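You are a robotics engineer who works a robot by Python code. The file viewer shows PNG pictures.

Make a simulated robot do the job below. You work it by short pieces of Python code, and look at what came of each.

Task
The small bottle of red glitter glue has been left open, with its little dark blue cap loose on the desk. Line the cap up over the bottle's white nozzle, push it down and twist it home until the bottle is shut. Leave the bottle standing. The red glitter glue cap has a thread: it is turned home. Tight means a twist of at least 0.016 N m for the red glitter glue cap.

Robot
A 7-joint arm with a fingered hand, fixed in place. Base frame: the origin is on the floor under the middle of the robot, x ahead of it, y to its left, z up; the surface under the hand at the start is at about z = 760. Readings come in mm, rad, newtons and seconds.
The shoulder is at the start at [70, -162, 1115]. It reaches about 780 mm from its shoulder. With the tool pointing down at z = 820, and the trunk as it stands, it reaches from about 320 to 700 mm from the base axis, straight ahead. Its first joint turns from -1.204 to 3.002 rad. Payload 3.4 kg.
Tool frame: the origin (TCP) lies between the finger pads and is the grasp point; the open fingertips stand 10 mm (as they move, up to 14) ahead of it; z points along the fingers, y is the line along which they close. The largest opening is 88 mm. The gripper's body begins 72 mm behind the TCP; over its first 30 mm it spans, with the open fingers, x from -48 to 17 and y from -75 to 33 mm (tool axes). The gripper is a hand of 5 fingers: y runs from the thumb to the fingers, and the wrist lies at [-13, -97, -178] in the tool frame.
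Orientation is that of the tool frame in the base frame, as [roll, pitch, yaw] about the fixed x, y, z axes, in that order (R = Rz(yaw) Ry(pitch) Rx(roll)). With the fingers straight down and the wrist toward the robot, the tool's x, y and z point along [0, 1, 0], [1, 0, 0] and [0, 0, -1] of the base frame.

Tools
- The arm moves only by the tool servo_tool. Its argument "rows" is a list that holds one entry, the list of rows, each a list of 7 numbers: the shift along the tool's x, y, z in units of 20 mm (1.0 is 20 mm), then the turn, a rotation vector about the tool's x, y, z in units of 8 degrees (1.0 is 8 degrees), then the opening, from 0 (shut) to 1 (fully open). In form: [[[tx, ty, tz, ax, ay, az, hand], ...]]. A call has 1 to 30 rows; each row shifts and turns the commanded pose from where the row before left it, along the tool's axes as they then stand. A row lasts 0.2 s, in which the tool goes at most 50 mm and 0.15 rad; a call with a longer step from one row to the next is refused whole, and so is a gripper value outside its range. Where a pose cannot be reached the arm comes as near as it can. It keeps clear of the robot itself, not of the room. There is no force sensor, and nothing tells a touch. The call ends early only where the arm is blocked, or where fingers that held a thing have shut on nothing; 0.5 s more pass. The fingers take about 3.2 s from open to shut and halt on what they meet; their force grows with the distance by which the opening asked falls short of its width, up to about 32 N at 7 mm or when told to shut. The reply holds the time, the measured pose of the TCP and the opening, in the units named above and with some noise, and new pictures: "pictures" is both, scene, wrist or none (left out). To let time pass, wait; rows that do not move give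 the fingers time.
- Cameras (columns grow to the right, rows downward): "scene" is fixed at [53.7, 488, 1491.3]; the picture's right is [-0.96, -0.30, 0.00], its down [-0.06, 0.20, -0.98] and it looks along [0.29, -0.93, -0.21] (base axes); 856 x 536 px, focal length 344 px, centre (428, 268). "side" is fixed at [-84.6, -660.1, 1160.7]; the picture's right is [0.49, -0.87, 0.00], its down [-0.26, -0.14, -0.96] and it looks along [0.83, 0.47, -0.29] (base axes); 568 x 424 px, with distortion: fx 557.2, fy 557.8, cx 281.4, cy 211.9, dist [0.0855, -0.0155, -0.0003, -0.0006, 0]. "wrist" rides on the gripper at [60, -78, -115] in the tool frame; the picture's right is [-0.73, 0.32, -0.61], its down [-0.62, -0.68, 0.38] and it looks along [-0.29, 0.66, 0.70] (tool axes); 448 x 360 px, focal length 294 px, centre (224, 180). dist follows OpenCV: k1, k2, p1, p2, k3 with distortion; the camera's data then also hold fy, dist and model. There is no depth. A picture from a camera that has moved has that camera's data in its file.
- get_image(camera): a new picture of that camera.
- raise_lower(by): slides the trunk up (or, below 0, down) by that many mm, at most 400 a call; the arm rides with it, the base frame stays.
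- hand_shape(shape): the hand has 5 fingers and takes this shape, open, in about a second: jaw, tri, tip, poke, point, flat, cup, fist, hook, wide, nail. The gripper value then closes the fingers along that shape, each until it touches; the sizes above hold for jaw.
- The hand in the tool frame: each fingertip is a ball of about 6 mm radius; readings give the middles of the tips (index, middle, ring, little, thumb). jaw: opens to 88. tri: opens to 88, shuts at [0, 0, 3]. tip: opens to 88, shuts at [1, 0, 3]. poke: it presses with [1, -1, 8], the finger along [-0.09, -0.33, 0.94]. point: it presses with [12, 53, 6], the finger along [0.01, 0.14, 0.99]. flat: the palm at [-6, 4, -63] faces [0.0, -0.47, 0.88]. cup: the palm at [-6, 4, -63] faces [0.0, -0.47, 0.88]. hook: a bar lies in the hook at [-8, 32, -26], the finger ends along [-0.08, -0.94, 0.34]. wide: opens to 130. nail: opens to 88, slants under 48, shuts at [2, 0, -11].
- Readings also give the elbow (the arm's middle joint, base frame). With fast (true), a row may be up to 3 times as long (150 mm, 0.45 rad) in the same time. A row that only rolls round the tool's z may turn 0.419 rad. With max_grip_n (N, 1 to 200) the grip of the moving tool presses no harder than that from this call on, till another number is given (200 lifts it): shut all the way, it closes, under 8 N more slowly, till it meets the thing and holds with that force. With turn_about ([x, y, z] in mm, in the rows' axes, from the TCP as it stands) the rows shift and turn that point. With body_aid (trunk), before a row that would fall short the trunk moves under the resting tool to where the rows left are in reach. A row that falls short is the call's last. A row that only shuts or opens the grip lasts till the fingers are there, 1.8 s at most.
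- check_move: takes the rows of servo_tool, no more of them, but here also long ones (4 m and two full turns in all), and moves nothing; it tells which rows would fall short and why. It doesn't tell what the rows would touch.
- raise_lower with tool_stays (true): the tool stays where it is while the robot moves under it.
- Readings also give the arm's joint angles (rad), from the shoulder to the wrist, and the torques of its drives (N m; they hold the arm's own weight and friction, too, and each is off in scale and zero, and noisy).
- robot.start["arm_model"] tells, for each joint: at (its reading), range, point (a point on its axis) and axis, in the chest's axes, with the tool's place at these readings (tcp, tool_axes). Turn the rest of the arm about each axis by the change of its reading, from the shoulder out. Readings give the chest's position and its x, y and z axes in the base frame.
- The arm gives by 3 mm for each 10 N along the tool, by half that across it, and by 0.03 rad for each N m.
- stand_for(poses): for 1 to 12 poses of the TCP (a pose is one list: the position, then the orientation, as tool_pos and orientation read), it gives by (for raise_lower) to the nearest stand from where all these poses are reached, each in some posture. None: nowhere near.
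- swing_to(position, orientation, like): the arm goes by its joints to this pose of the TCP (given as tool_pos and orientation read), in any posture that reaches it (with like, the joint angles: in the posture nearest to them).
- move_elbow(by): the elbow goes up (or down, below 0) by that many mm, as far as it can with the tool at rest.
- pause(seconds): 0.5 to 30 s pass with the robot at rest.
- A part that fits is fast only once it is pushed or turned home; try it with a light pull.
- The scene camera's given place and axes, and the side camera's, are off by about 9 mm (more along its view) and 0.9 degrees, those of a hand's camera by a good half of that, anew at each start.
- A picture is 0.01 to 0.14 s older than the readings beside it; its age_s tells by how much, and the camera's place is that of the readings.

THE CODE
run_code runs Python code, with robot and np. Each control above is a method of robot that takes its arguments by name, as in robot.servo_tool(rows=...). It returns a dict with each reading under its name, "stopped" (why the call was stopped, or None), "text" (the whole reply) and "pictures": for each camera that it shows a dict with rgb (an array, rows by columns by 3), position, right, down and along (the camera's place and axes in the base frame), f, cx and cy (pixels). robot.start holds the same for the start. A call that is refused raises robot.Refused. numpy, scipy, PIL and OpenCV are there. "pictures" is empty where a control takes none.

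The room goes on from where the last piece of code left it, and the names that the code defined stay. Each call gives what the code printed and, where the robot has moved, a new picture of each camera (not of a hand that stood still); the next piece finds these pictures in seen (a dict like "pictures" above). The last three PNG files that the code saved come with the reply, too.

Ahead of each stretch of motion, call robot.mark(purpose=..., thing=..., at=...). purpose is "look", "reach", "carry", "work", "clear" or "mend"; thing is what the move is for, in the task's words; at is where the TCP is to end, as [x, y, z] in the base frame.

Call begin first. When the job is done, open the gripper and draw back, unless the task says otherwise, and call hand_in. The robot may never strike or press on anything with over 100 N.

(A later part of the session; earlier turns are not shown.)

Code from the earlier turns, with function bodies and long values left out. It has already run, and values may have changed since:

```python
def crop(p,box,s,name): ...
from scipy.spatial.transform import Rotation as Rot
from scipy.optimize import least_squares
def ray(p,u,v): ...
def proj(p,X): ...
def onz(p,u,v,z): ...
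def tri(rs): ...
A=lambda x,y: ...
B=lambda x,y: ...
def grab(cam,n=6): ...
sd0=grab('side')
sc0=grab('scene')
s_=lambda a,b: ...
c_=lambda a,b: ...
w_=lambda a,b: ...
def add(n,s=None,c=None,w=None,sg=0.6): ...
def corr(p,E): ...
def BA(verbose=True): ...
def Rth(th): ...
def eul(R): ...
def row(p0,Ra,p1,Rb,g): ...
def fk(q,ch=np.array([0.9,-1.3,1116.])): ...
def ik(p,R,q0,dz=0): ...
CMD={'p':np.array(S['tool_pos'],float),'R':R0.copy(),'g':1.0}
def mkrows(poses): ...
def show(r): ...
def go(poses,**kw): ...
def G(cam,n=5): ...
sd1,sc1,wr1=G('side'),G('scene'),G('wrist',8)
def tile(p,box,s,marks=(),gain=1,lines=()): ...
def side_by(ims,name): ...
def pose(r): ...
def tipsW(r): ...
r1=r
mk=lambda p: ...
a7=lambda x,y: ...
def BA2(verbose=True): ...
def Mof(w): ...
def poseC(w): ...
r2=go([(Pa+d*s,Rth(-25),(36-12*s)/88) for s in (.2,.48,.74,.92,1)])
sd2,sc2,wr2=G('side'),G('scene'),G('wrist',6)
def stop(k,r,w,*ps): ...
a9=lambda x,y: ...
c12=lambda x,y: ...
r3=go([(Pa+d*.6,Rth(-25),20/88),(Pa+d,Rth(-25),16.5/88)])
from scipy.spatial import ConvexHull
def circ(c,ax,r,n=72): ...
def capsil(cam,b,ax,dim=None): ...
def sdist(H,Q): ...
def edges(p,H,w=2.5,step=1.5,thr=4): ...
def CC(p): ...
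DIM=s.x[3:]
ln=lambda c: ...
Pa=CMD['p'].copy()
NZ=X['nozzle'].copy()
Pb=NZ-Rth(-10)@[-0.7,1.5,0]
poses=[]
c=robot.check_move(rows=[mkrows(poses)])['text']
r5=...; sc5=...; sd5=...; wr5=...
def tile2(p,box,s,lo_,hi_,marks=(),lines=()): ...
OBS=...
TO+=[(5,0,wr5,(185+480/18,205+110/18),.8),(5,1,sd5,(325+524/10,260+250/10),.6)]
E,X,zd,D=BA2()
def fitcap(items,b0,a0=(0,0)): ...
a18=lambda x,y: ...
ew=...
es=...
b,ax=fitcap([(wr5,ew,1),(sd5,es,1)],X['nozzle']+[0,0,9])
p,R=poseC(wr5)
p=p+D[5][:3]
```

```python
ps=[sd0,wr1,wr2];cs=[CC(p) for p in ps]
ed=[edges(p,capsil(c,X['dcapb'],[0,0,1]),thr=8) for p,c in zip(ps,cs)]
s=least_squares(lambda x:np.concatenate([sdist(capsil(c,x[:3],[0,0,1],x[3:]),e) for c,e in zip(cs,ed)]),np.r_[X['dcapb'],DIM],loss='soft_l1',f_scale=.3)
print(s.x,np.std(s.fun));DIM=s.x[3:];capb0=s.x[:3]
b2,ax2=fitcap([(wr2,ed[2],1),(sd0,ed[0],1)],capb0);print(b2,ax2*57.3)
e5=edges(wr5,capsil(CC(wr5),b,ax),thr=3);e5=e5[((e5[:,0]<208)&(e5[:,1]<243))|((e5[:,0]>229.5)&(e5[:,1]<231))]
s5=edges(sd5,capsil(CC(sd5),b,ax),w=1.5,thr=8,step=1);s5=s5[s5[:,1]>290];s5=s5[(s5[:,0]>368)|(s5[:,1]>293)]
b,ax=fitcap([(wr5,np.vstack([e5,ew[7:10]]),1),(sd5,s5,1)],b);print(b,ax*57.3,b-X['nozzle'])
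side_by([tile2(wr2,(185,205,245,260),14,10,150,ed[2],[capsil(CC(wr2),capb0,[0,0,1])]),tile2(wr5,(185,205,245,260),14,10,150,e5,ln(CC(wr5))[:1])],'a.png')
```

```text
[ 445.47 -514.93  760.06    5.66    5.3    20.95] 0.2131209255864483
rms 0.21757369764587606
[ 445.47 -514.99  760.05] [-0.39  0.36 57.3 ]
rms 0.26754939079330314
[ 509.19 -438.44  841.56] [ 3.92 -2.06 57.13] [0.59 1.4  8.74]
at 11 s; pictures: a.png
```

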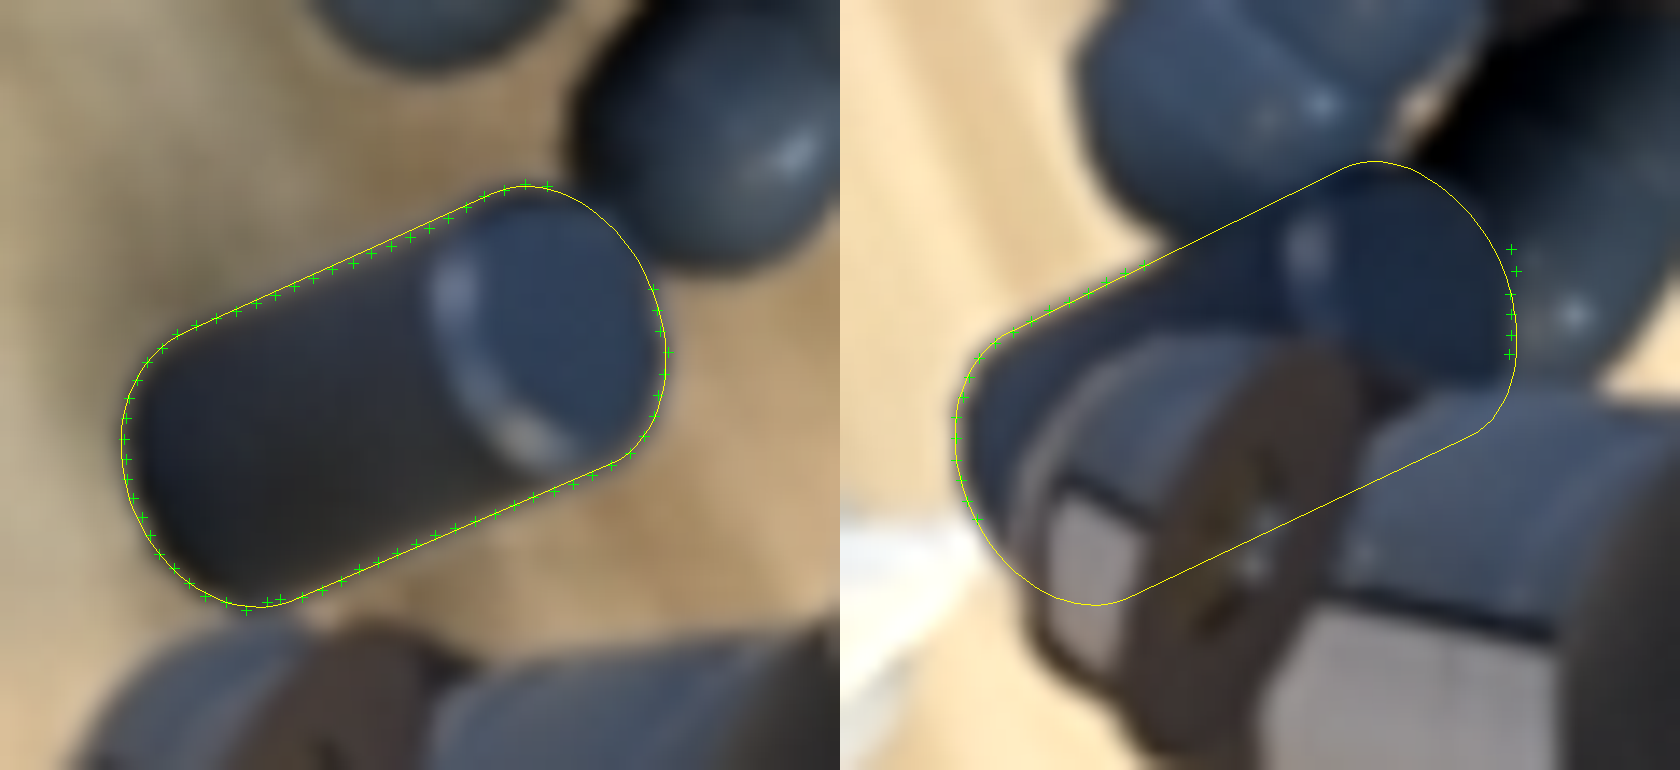

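```python
ax=np.array([4.3,-2.2,57.1]);ax/=np.linalg.norm(ax)
rv=np.cross(ax,[0,0,1]);rv*=np.arcsin(np.linalg.norm(rv))/np.linalg.norm(rv)
p,R=poseC(wr5);p=p+D[5][:3]
bt=R.T@(b-p);at=R.T@ax      # cap mouth and axis in tool frame
Ra=CMD['R'].copy();ba=CMD['p']+Ra@bt
NZ=X['nozzle'].copy()
dxy=np.r_[(NZ-b)[:2],0];dz=826-b[2]
poses=[]
for s,u in[(.35,.12),(.75,.3),(1,.5),(1,.77),(1,1)]:
    Rb=Rot.from_rotvec(rv*s).as_matrix()@Ra
    poses.append((ba+dxy*s+[0,0,dz*u]-Rb@bt,Rb,0.))
r6=go(poses)
sd6,wr6,sc6=G('side'),G('wrist',6),G('scene')
p,R=poseC(wr6);b=p+R@bt;ax=R@at;print(p,b,b-NZ,ax*57.3)
pts=[X['collar'],X['gold']]
tile(wr6,(110,130,260,300),6,mk(wr6),1.3,ln(CC(wr6))[:1]).save('a.png');side_by([tile(sd6,(345,280,395,365),12,mk(sd6),1.4,ln(CC(sd6))[:1]),tile(sc6,(365,380,400,425),20,mk(sc6),1.2)],'b.png')
```

```text
t 12.4 pos [504.4, -438.4, 843.4] cmd [ 504.75 -440.17  842.78] th -9.9 z [ 4.35 -2.22] w 9.4 stop None
   q [1.686, 1.391, -2.053, 1.658, -2.143, 0.604, -2.344] tau [7.09, -1.52, 5.02, -0.84, -0.27, -0.42, 0.05] chest [0.0, -2.0, 1113.1]
   tips [[7.2, 9.7, 3.4], [-6.9, 11.1, 3.0], [-21.0, -4.5, -54.7], [-30.2, -5.0, -58.4], [0.7, -5.1, 0.8]]
wrist pos sd [0. 0. 0.]
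[ 503.5  -437.27  843.87] [ 506.79 -439.31  826.64] [-1.81  0.53 -6.17] [-0.18 -0.17 57.3 ]
at 12 s; pictures: scene, wrist, side, a.png, b.png
```

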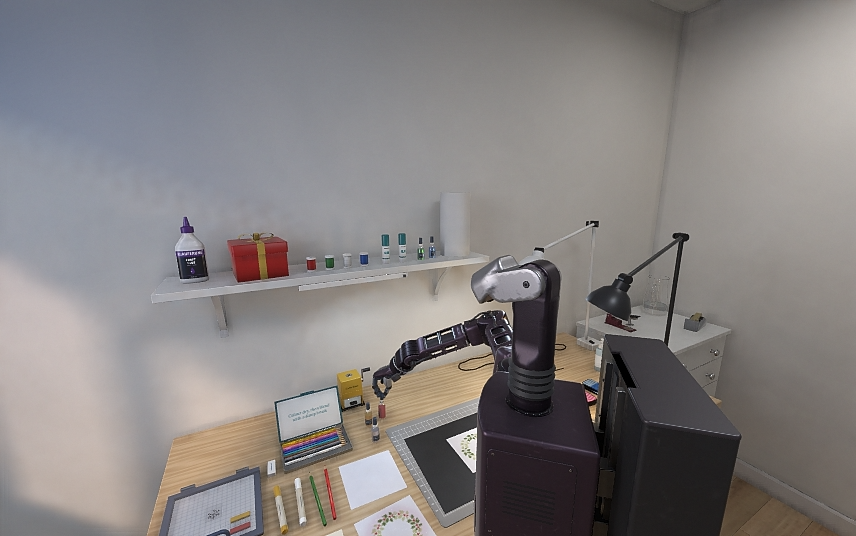

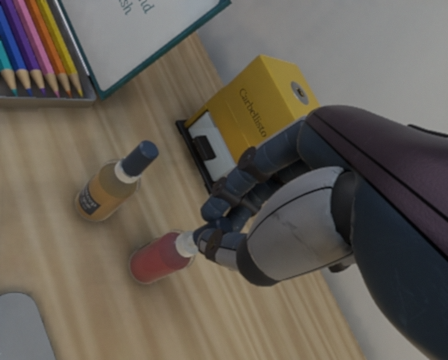

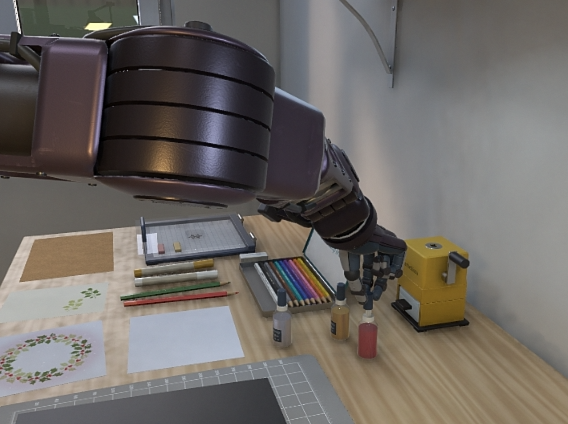

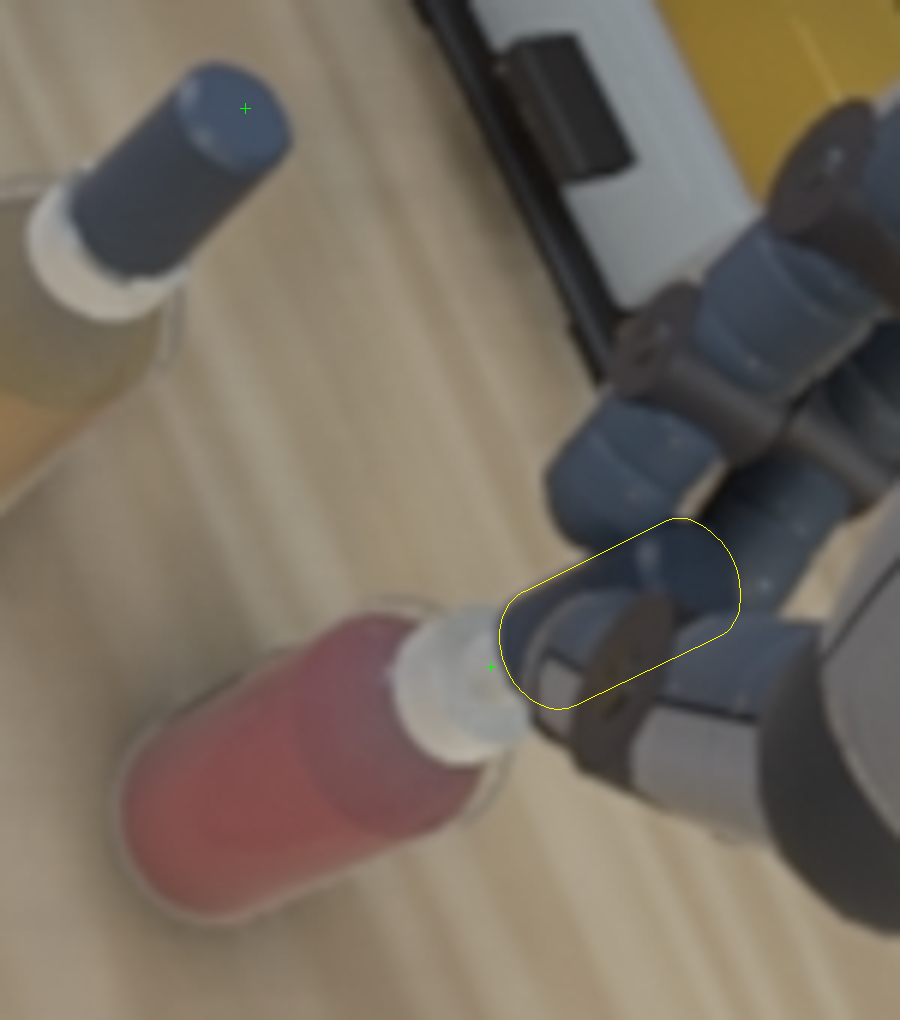

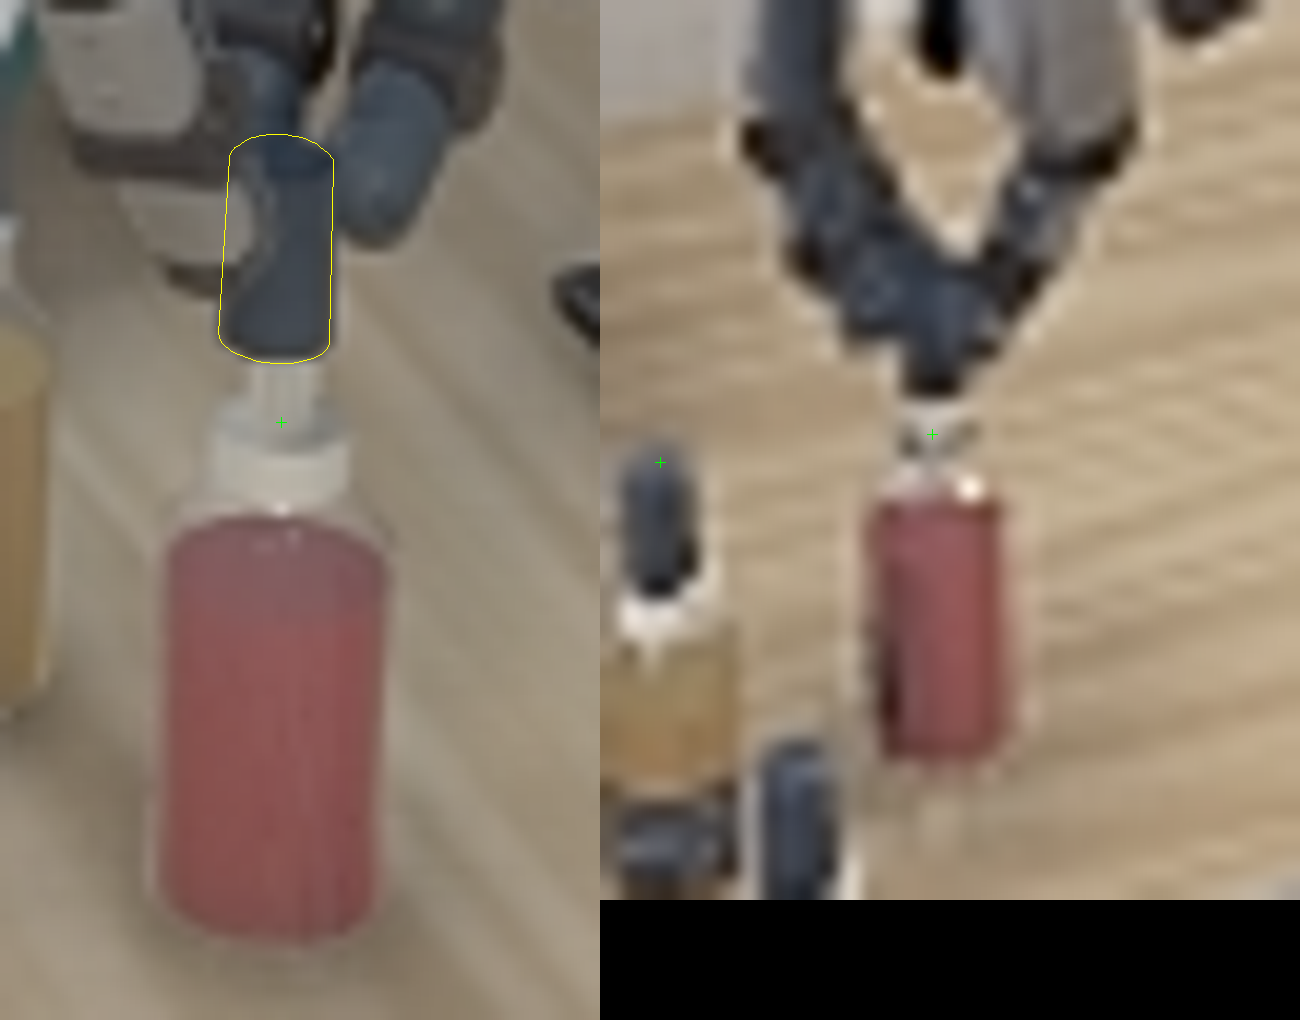

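```python
from scipy import ndimage as ndi
def sharpc(p,uv):
    f=p['f32'];y=(f[...,0]-f[...,2])/(f.sum(2)+1)
    x0,y0=int(uv[0])-22,int(uv[1])-22
    if x0<0 or y0<0 or x0+44>448 or y0+44>360:return None
    m=ndi.binary_fill_holes(y[y0:y0+44,x0:x0+44]<0.15);L,n=ndi.label(m);l=L[22,22]
    if l==0:return None
    m=L==l
    if m[0].any() or m[-1].any() or m[:,0].any() or m[:,-1].any():return None
    c=ndi.center_of_mass(m);return np.array([x0+c[1]+.5,y0+c[0]+.5])
c5=CC(wr5);gb=X['gold']-[0,0,20.3]
for _ in range(2):
    eg=edges(wr5,capsil(c5,gb,[0,0,1]),thr=8);sg=edges(sd0,capsil(CC(sd0),gb,[0,0,1]),w=1.5,thr=10)
    gb=least_squares(lambda x:np.r_[sdist(capsil(c5,x,[0,0,1]),eg),sdist(capsil(CC(sd0),x,[0,0,1]),sg)],gb,loss='soft_l1',f_scale=.3).x
print('gold cap bottom',gb)
o,d=ray(c5,*sharpc(wr5,proj(c5,X['sharp'])));SH=o+d*((X['sharp']-o)@d)
def moved(c,dl,piv):
    q=dict(c);DR=Rot.from_rotvec(dl[3:]).as_matrix();q['position']=piv+dl[:3]+DR@(c['position']-piv)
    for a in('right','down','along'):q[a]=DR@c[a]
    return q
def localize(k,r,w,extra=(),gold=True):
    stop(k,r,w);D.pop(k,None);c0=CC(w);piv=poseC(w)[0];pp=np.array([.9,.9,.9,.002,.002,.002]);x=np.zeros(6)
    for wd in(4,2):
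        c=moved(c0,x*pp,piv);eg=edges(w,capsil(c,gb,[0,0,1]),w=wd,thr=8) if gold else [];su=sharpc(w,proj(c,SH))
        if len(eg):eg=eg[(eg[:,0]>2)&(eg[:,1]>2)&(eg[:,1]<358)]
        def f(x):
            c=moved(c0,x*pp,piv);o=[x]
            if len(eg):o.append(sdist(capsil(c,gb,[0,0,1]),eg)/.6)
            if su is not None:o.append((proj(c,SH)-su)/.4)
            for P,uv,sg in extra:o.append((proj(c,P)-uv)/sg)
            return np.concatenate(o)
        x=least_squares(f,x,loss='soft_l1').x
    D[k]=x*pp;p,R=poseC(w);print('loc',k,len(eg),su,D[k]*[1,1,1,57.3,57.3,57.3])
    return p+D[k][:3],Rot.from_rotvec(D[k][3:]).as_matrix()@R
p,R=localize(6,r6,wr6);b=p+R@bt;ax=R@at;print(p,b,b-NZ,ax*57.3)
def colln(c,col=None):
    col=X['collar'] if col is None else col
    return [proj(c,circ(col,[0,0,1],7.0)),proj(c,circ(col-[0,0,5.5],[0,0,1],7.0))]
side_by([tile(wr6,(160,205,245,275),12,(),1.2,ln(CC(wr6))[:1]+colln(CC(wr6))),tile(sd6,(355,288,385,328),20,(),1.4,ln(CC(sd6))[:1]+colln(CC(sd6)))],'a.png')
side_by([tile(wr5,(160,225,210,275),14,(),1.2,colln(CC(wr5))),tile(wr1,(45,70,95,120),14,(),1.2,colln(CC(wr1)))],'b.png')
```

```text
gold cap bottom [ 532.72 -391.33  816.8 ]
loc 6 72 [299.85  93.27] [ 1.39 -0.36 -0.3  -0.01 -0.06 -0.02]
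[ 504.89 -437.63  843.57] [ 508.2  -439.68  826.35] [-0.4   0.16 -6.46] [-0.24 -0.16 57.3 ]
at 12 s; pictures: a.png, b.png
```

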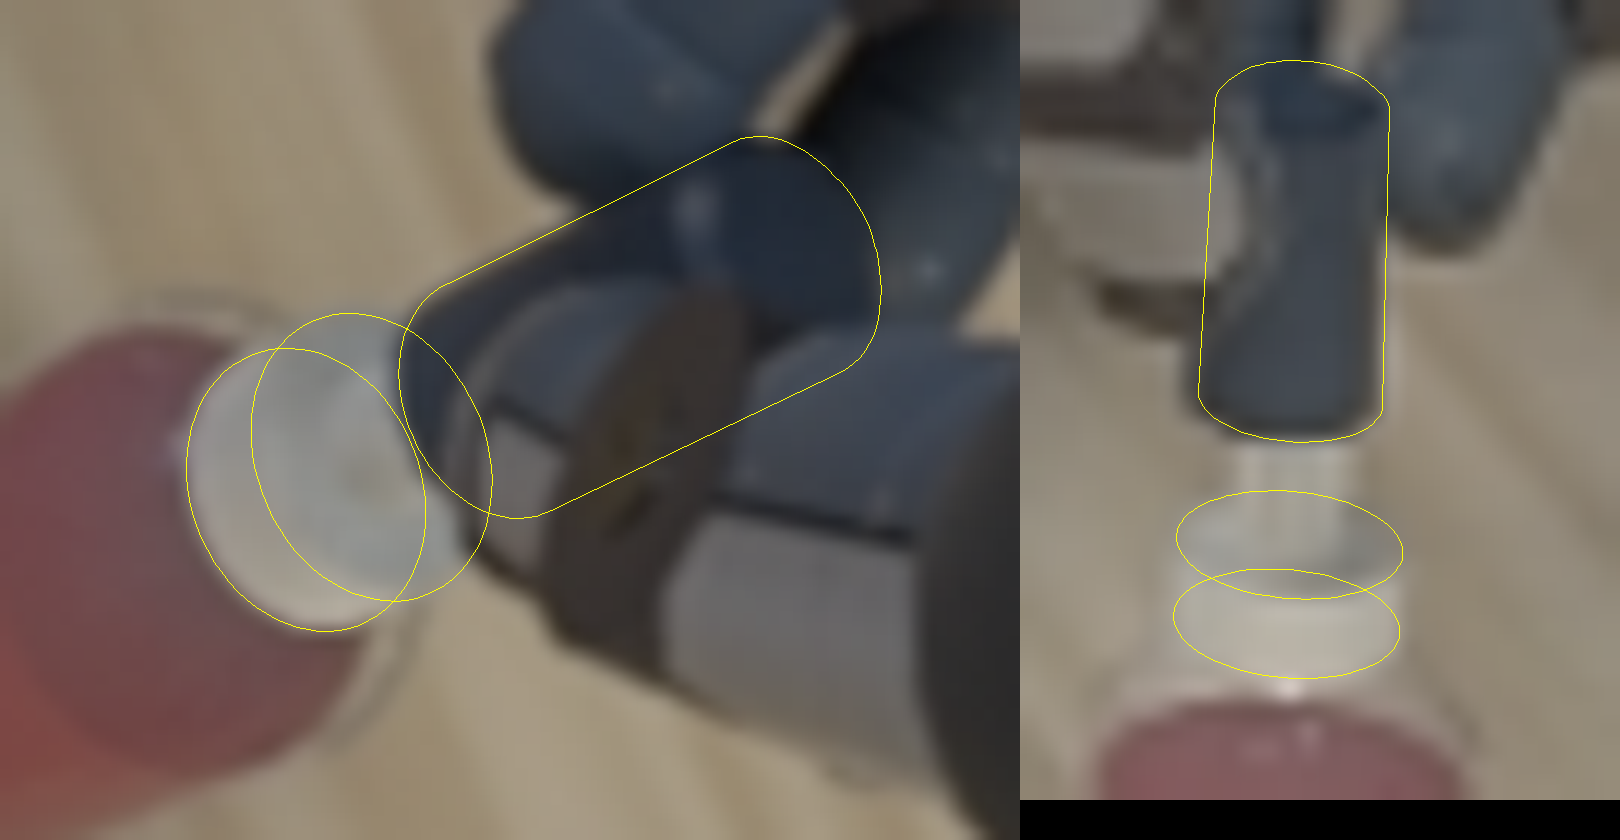

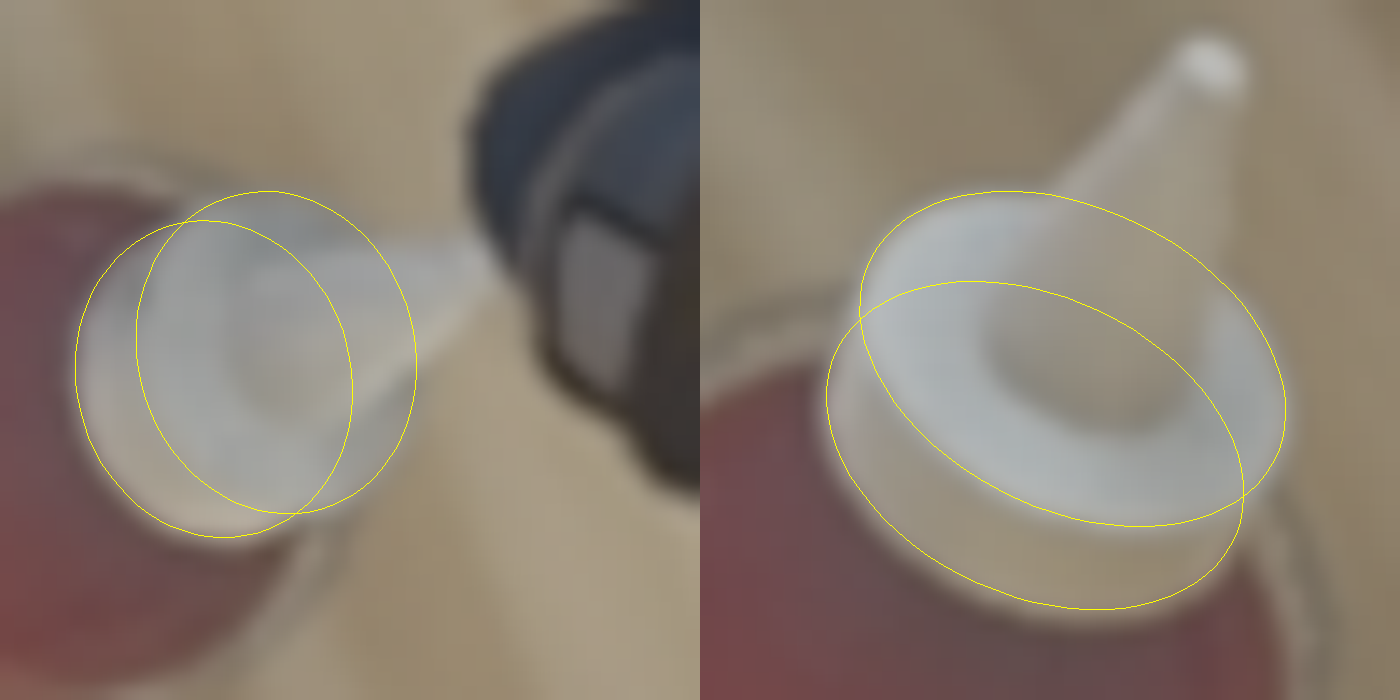

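```python
Pa=CMD['p'].copy();d=np.array([0.6,-0.5,-9.5])
robot.mark(purpose='work',thing='dark blue cap: push it down on the white nozzle',at=[float(v) for v in Pa+d])
r7=go([(Pa+d*[min(1,2*s),min(1,2*s),s],CMD['R'],0.) for s in(.25,.5,.7,.87,1)])
def look(k,r,gold=True):
    global b,ax,p,R,sdk,wrk,sck
    sdk,wrk,sck=G('side'),G('wrist',6),G('scene');PICS[k]=(sdk,wrk,sck)
    p,R=localize(k,r,wrk,gold=gold);b=p+R@bt;ax=R@at;print('tcp',p,'tcp-cmd',p-CMD['p'],'cap (if no slip)',b,b-NZ,ax*57.3)
    draw()
def botln(c):
    q=np.r_[NZ[:2],0];P=proj(c,np.vstack([circ(q+[0,0,762],[0,0,1],11.3),circ(q+[0,0,800],[0,0,1],11.6)]));H=P[ConvexHull(P).vertices];return [np.vstack([H,H[:1]])]
def draw():
    L=lambda q:ln(CC(q))[:1]+colln(CC(q))[1:]+botln(CC(q))
    side_by([tile(wrk,(120,190,255,305),8,(),1.3,L(wrk)),tile(sdk,(345,285,395,365),12,(),1.4,L(sdk))],'a.png')
    side_by([tile(wrk,(175,195,255,275),10,(),1.5),tile(sdk,(325,280,400,365),10,(),1.4),tile(sck,(368,385,395,425),18,(),1.2)],'b.png')
PICS={};look(7,r7)
```

```text
t 13.6 pos [504.8, -440.0, 836.5] cmd [ 505.35 -440.67  833.28] th -9.9 z [ 4.46 -2.24] w 9.4 stop None
   q [1.663, 1.381, -2.056, 1.642, -2.161, 0.579, -2.325] tau [6.59, -1.18, 4.57, -0.49, -0.11, -0.29, -0.03] chest [-0.1, -1.9, 1113.1]
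   tips [[7.2, 9.7, 3.4], [-6.9, 11.1, 3.0], [-21.0, -4.5, -54.7], [-30.2, -5.0, -58.4], [0.7, -5.1, 0.8]]
wrist pos sd [0. 0. 0.]
loc 7 76 [306.46  86.63] [-0.54  0.34 -0.79 -0.    0.01  0.02]
tcp [ 505.26 -438.96  835.95] tcp-cmd [-0.09  1.71  2.67] cap (if no slip) [ 508.58 -441.02  818.73] [ -0.02  -1.18 -14.08] [-0.26 -0.13 57.3 ]
at 14 s; pictures: scene, wrist, side, a.png
```

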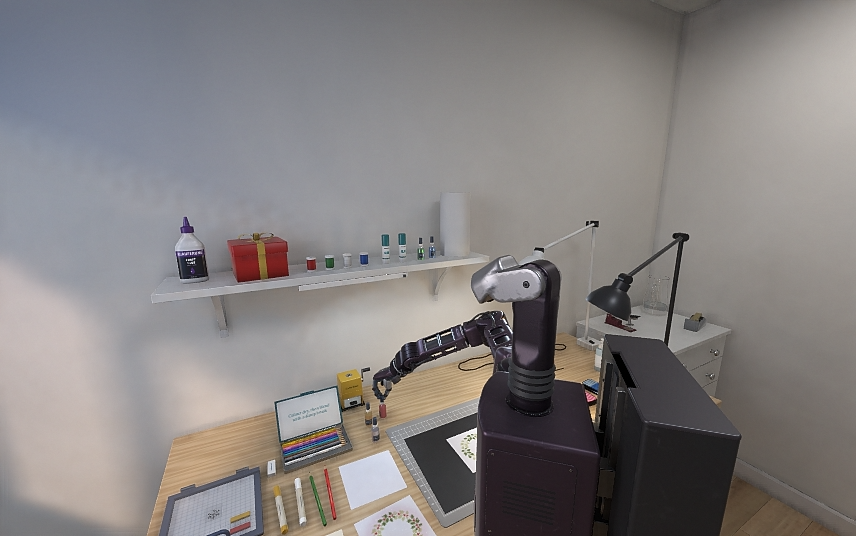

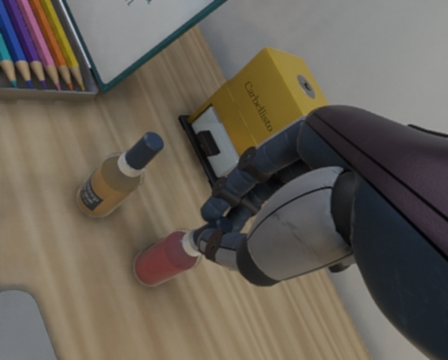

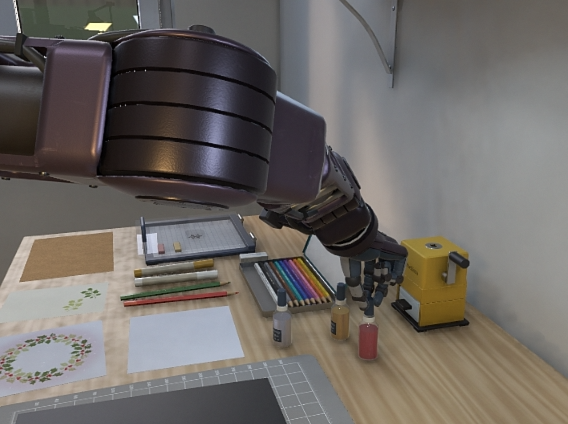

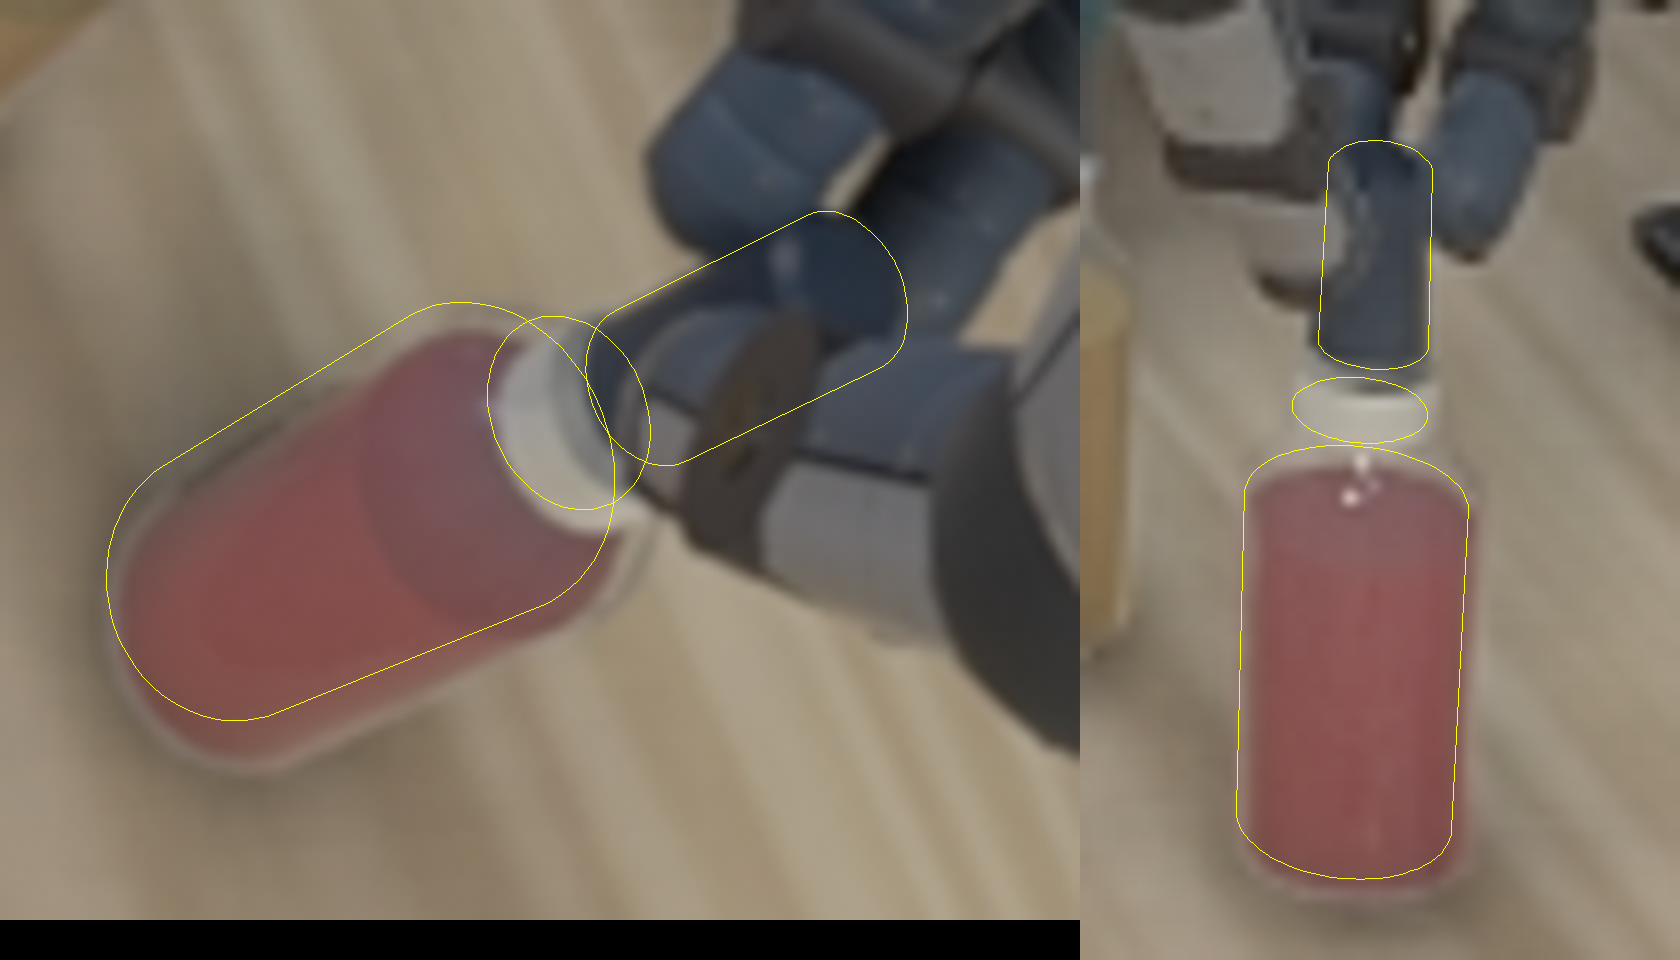

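```python
BD=[11.3,2.5,41.,1.5]  # radius, bottom z, top z, chamfer
def botsil(c,q,a,dim=None):
    r,z0,z1,ch=BD if dim is None else dim;a=np.array(a,float)/np.linalg.norm(a)
    P=proj(c,np.vstack([circ(q+a*z0,a,r-ch),circ(q+a*(z0+ch),a,r),circ(q+a*z1,a,r)]));H=P[ConvexHull(P).vertices];return np.vstack([H,H[:1]])
def redimg(p):
    f=p['f32'];q=dict(p);q['f32']=(-(f[...,0]-f[...,1])/(f.sum(2)+30)*400)[...,None];return q
q0=np.r_[NZ[:2],760.1]
ps=[sd0,wr1,wr2,wr5,wr6,sd6];cs=[CC(p) for p in ps]
for wd in(5,2.5):
    ed=[edges(redimg(p),botsil(c,q0,[0,0,1]),w=wd,thr=5,step=2.5) for p,c in zip(ps,cs)]
    s=least_squares(lambda x:np.concatenate([sdist(botsil(c,np.r_[x[:2],760.1],[0,0,1],x[2:]),e) for c,e in zip(cs,ed)]),np.r_[q0[:2],BD],loss='soft_l1',f_scale=.3)
    BD=s.x[2:];q0=np.r_[s.x[:2],760.1]
print(s.x,np.median(np.abs(s.fun)))
def fitbot(ps,q,a=(0,0)):
    cs=[CC(p) for p in ps];x=np.r_[q,a]
    for wd in(6,3,2):
        ed=[edges(redimg(p),botsil(c,x[:3],[x[3],x[4],1]),w=wd,thr=5,step=2) for p,c in zip(ps,cs)]
        s=least_squares(lambda x:np.concatenate([sdist(botsil(c,x[:3],[x[3],x[4],1]),e) for c,e in zip(cs,ed) if len(e)]),x,loss='soft_l1',f_scale=.3);x=s.x
    a=np.r_[x[3:],1];a/=np.linalg.norm(a);print('bottle base',x[:3],'tilt deg',a[:2]*57.3,'at z+58',x[:3]+58*a,'res',np.median(np.abs(s.fun)).round(2),[len(e) for e in ed]);return x[:3],a
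fitbot([wr6,sd6],q0)
qb,ab=fitbot([wrk,sdk],q0)
def draw():
    L=lambda q:ln(CC(q))[:1]+[proj(CC(q),circ(qb+ab*50.3,ab,7.2)),botsil(CC(q),qb,ab)]
    side_by([tile(wrk,(120,190,255,305),7,(),1.3,L(wrk)),tile(sdk,(345,285,395,365),10,(),1.4,L(sdk))],'a.png')
draw()
side_by([tile(q,(325,280,390,365),9,(),1.4) for q in(sd0,sd6,sdk)],'b.png')
side_by([tile(q,(362,385,395,425),16,(),1.2) for q in(sc0,sc6,sck)],'c.png')
```

```text
[ 508.72 -440.01   11.32    1.22   38.98    0.  ] 0.26138764998202646
bottle base [ 509.21 -440.33  760.19] tilt deg [-0.5  0.6] at z+58 [ 508.71 -439.72  818.19] res 0.19 [70, 49]
bottle base [ 506.32 -442.16  760.74] tilt deg [1.19 1.35] at z+58 [ 507.53 -440.79  818.71] res 0.19 [77, 49]
at 14 s; pictures: a.png, b.png, c.png
```

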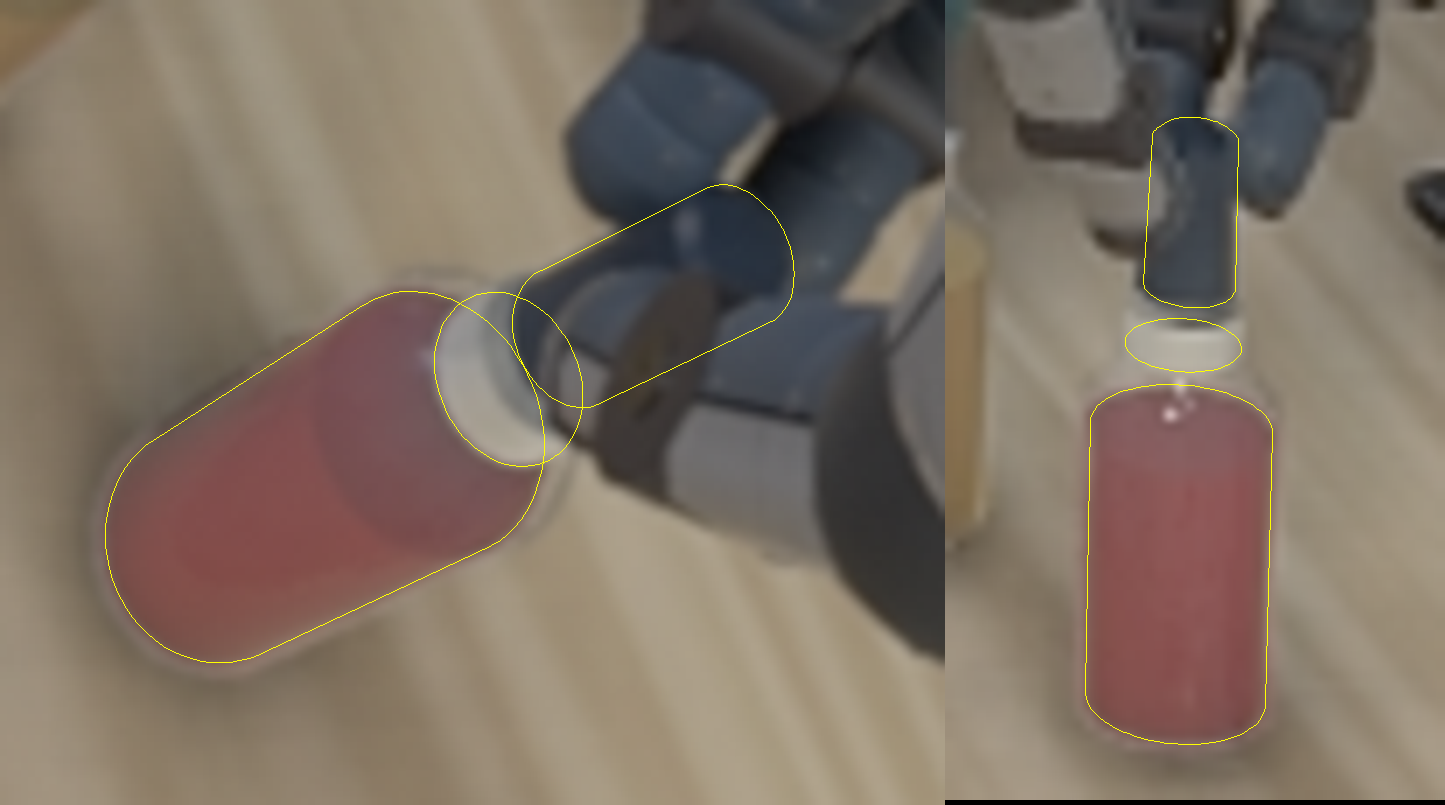

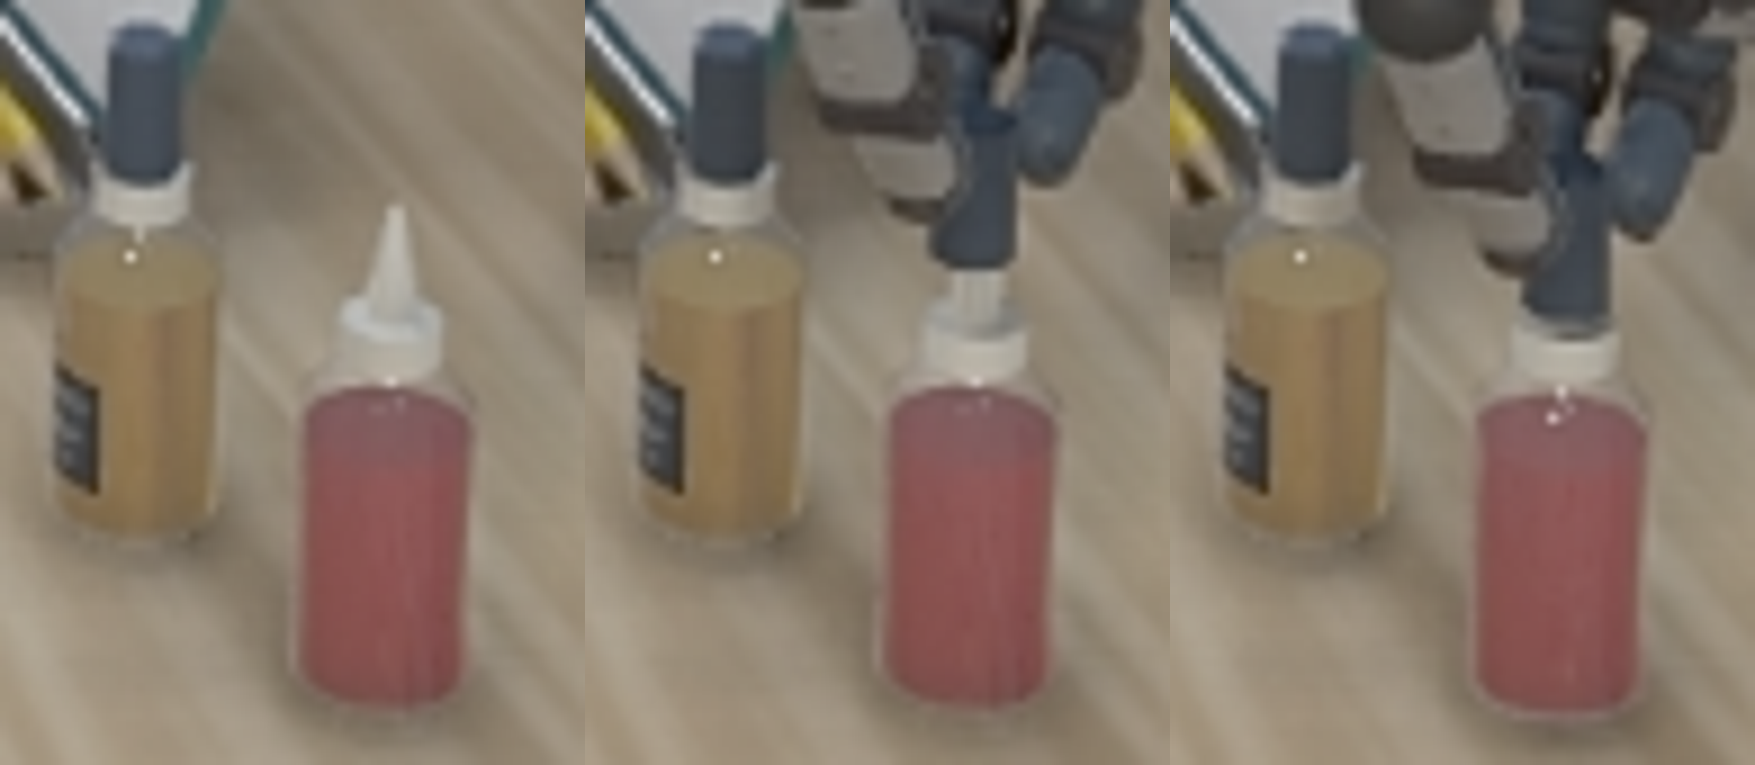

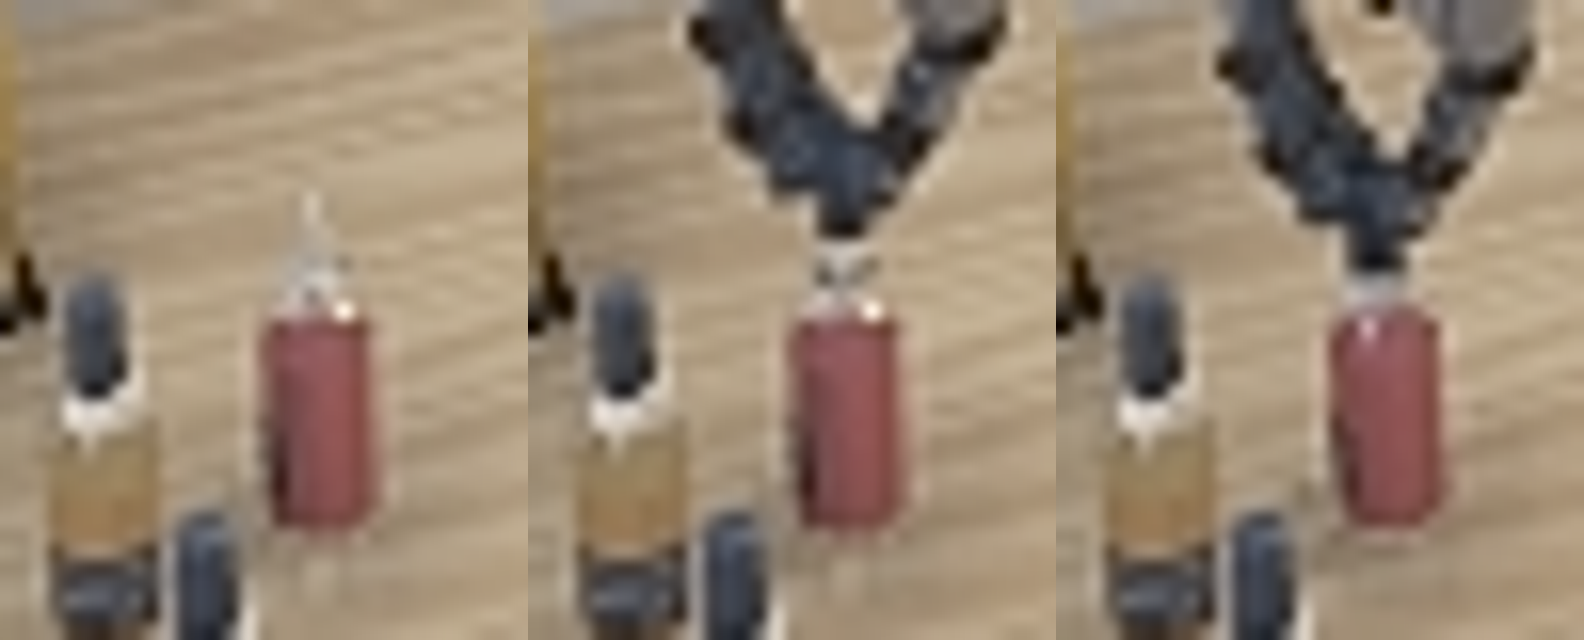

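```python
def capedges(w,s_,b,ax):
    e=edges(w,capsil(CC(w),b,ax),thr=3);c0=proj(CC(w),b);c1=proj(CC(w),b+ax*DIM[2])
    e=e[((e[:,0]<c0[0]+6)&(e[:,1]<c0[1]+5))|((e[:,0]>c1[0]+5)&(e[:,1]<c1[1]+4)&(e[:,1]>c1[1]-1))]
    return e
def collsil(c,q,a,dim=None):
    r,z0,z1=CD if dim is None else dim;a=np.array(a,float)/np.linalg.norm(a)
    P=proj(c,np.vstack([circ(q+a*z0,a,r),circ(q+a*z1,a,r)]));H=P[ConvexHull(P).vertices];return np.vstack([H,H[:1]])
def blueneg(p):
    q=dict(p);q['f32']=-p['f32'][...,2:];return q
CD=[7.2,50.3,56.]
ps=[sd0,wr1,wr5,wr6];cs=[CC(p) for p in ps]
ed=[edges(blueneg(p),collsil(c,q0,[0,0,1]),w=2,thr=6) for p,c in zip(ps,cs)]
ed[3]=ed[3][ed[3][:,0]<190]
s=least_squares(lambda x:np.concatenate([sdist(collsil(c,np.r_[x[:2],760.1],[0,0,1],x[2:]),e) for c,e in zip(cs,ed)]),np.r_[q0[:2],CD],loss='soft_l1',f_scale=.3);print(s.x);CD=s.x[2:]
def fitall(w,s_,q,a,h,usecap=True):
    cw,cs=CC(w),CC(s_);x=np.r_[q,a[:2],h]
    for wd in(4,2):
        a=np.r_[x[3:5],1];a/=np.linalg.norm(a);q=x[:3]
        e1=edges(redimg(w),botsil(cw,q,a),w=wd,thr=5,step=2);e2=edges(redimg(s_),botsil(cs,q,a),w=wd,thr=5,step=2)
        e3=edges(blueneg(w),collsil(cw,q,a),w=wd,thr=8);e3=e3[e3[:,0]<proj(cw,q+a*50)[0]+2]
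        e4=capedges(w,s_,q+a*x[5],a) if usecap else None
        def f(x):
            a=np.r_[x[3:5],1];a/=np.linalg.norm(a);q=x[:3]
            return np.r_[sdist(botsil(cw,q,a),e1),sdist(botsil(cs,q,a),e2) if len(e2) else [],sdist(collsil(cw,q,a),e3)*1.5,sdist(capsil(cw,q+a*x[5],a),e4) if usecap else [x[5]-h],(x[2]-760.15-12*np.hypot(x[3],x[4]))*1]
        s=least_squares(f,x,loss='soft_l1',f_scale=.3);x=s.x
    a=np.r_[x[3:5],1];a/=np.linalg.norm(a);print('base',x[:3],'tilt',a[:2]*57.3,'cap h %.2f'%x[5],'cap mouth',x[:3]+a*x[5],'res',np.median(np.abs(s.fun)).round(2));return x[:3],a,x[5]
fitall(wr6,sd6,q0,np.array([0.001,0,1.]),58,False);fitall(wr5,sd5,q0,np.array([0.001,0,1.]),58,False)
qb,ab,hc=fitall(wrk,sdk,qb,ab,58)
def jac(q):
    p0,Ra,_=fk(q);J=np.zeros((6,7))
    for i in range(7):
        qq=np.array(q,float);qq[i]+=1e-5;p1,Rb,_=fk(qq);J[:3,i]=(p1-p0)/1e-2;J[3:,i]=Rot.from_matrix(Rb@Ra.T).as_rotvec()/1e-5
    return J
print(jac(r7['joint angles'])[:3])
for r_ in(r1,r2,r3,r5,r6,r7):
    ch=np.array(r_['chest position']);Cx=np.array(r_['chest axes']).T
    print(ch+Cx@fk(r_['joint angles'],np.zeros(3))[0]-r_['tool_pos'],r_['joint torques'])
print(r7['text'])
```

```text
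[ 508.59 -439.95    7.02   50.01   55.97]
base [ 509.15 -440.27  760.21] tilt [-0.19  0.36] cap h 58.00 cap mouth [ 508.96 -439.91  818.21] res 0.18
base [ 508.82 -440.19  760.22] tilt [-0.24  0.16] cap h 58.00 cap mouth [ 508.58 -440.03  818.22] res 0.19
base [ 506.28 -442.19  760.74] tilt [1.32 1.4 ] cap h 58.54 cap mouth [ 507.63 -440.76  819.25] res 0.19
[[ 0.28 -0.28  0.28 -0.04 -0.04 -0.13  0.01]
 [ 0.   -0.41  0.06  0.43  0.11 -0.13  0.03]
 [ 0.44 -0.02  0.38 -0.02 -0.04 -0.08  0.01]]
[-2.26  2.59  1.47] [5.54, -2.61, 5.28, -0.18, -0.22, -0.28, 0.04]
[-1.85  2.04  0.4 ] [6.33, -1.11, 4.17, -0.93, -0.23, -0.33, 0.04]
[-2.24  0.77  0.54] [6.16, -0.78, 4.29, -1.0, -0.15, -0.3, 0.02]
[-1.9   2.55  1.48] [8.05, -1.23, 5.28, -0.42, -0.16, -0.44, -0.01]
[-0.79  1.71  1.62] [7.09, -1.52, 5.02, -0.84, -0.27, -0.42, 0.05]
[-0.42  2.16  0.91] [6.59, -1.18, 4.57, -0.49, -0.11, -0.29, -0.03]
time: 13.6
tool_pos: [504.8, -440.0, 836.5]
orientation: [3.058, 0.025, 1.396]
gripper_width: 9.4
shape: tri
fingertips: [[7.2, 9.7, 3.4], [-6.9, 11.1, 3.0], [-21.0, -4.5, -54.7], [-30.2, -5.0, -58.4], [0.7, -5.1, 0.8]]
joint angles: [1.663, 1.381, -2.056, 1.642, -2.161, 0.579, -2.325]
joint torques: [6.59, -1.18, 4.57, -0.49, -0.11, -0.29, -0.03]
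elbow: [154.1, -460.1, 1108.5]
joints allow a turn about the tool's z of: [2.094, 0.0]
trunk travel left (down, up): [-601.0, 339.0]
chest position: [-0.1, -1.9, 1113.1]
chest axes: [[1.0, 0.0, -0.0002], [0.0, 1.0, 0.0024], [0.0002, -0.0024, 1.0]]
at 14 s; pictures: none, as the robot has not moved
```

```python
BIASQ=np.array([.3,-.25,.1]);BIASA=np.radians([-.2,.25,0])
def setaxis():
    global bt,at,AX
    a=ab-BIASA;a/=np.linalg.norm(a);m=qb+ab*hc
    bt=R.T@(m-p);at=R.T@a;AX=qb-BIASQ
    return a,m
def twist(angs,dzs,fix,g=0.,a=None,m=None):
    # level the bottle (fraction fix) and turn about its axis, all in the commanded frame
    Ra=CMD['R'].copy();ma=CMD['p']+Ra@bt
    rv=np.cross(a,[0,0,1]);dxy=np.r_[(AX-m)[:2],0];poses=[]
    for an,dz,s in zip(angs,dzs,fix):
        Rb=Rot.from_euler('z',-an,degrees=True).as_matrix()@Rot.from_rotvec(rv*s).as_matrix()@Ra
        poses.append((ma+dxy*s+[0,0,dz]-Rb@bt,Rb,g))
    return poses
a_,m_=setaxis();print(bt,at*57.3)
full=twist([2,7,14,22,30,38,45,50,60,70,80,90,100],[-1,-1.8,-2.2]+[-2.5]*10,[.5]+[1]*12,0.,a_,m_)
print(robot.check_move(rows=[mkrows(full)])['text'])
robot.mark(purpose='work',thing='dark blue cap: twist it home',at=[float(v) for v in full[-1][0]])
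r8=go(full[:8])
def look(k,r,gold=True,usecap=True):
    global b,ax,p,R,sdk,wrk,sck,qb,ab,hc
    sdk,wrk,sck=G('side'),G('wrist',6),G('scene');PICS[k]=(sdk,wrk,sck)
    p,R=localize(k,r,wrk,gold=gold);b=p+R@bt;ax=R@at;print('tcp',p,'tcp-cmd',p-CMD['p'],'cap (if no slip)',b,ax*57.3)
    try: qb,ab,hc=fitall(wrk,sdk,qb,np.array([.001,0,1]),hc,usecap)
    except Exception as e: print('fit failed',e)
    FIT[k]=(qb,ab,hc);b=qb+ab*hc;ax=ab
    print('in tool: mouth',R.T@(b-p),'axis',R.T@ab*57.3)
    draw()
    side_by([tile(wrk,(120,190,255,305),6,(),1.3),tile(sdk,(325,280,400,365),7,(),1.4),tile(sck,(368,385,395,425),14,(),1.2)],'b.png')
FIT={7:(qb,ab,hc)}
look(8,r8)
```

```text
[-0.94  1.24 16.89] [ -0.04   6.05 -56.98]
every row is in reach
fingertips at the last pose, as now bent (base frame): [[511.0, -452.0, 831.0], [497.0, -449.0, 831.0], [491.0, -424.0, 887.0], [482.0, -419.0, 891.0], [511.0, -435.0, 831.0]]
t 15.5 pos [506.5, -440.0, 834.6] cmd [ 505.36 -440.58  830.74] th -60.0 z [ 2.92 -5.29] w 9.9 stop None
   q [1.546, 1.176, -1.939, 1.676, -2.419, 1.283, -1.309] tau [7.57, -0.06, 3.55, -0.25, 0.01, -0.03, 0.03] chest [0.1, -1.5, 1115.7]
   tips [[7.2, 9.7, 3.4], [-6.9, 11.1, 3.0], [-21.0, -4.5, -54.7], [-30.2, -5.0, -58.4], [0.7, -5.1, 0.8]]
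wrist pos sd [0. 0. 0.]
loc 8 90 None [ 0.36 -0.3  -2.45 -0.01  0.02 -0.01]
tcp [ 505.38 -438.66  833.18] tcp-cmd [0.02 1.92 2.44] cap (if no slip) [ 506.11 -441.78  816.52] [-0.13  0.12 57.3 ]
base [ 505.61 -442.15  760.3 ] tilt [0.54 0.77] cap h 57.94 cap mouth [ 506.16 -441.36  818.23] res 0.2
in tool: mouth [-0.68  1.09 15.15] axis [  0.86   5.83 -57.  ]
at 16 s; pictures: scene, wrist, side, a.png, b.png
```

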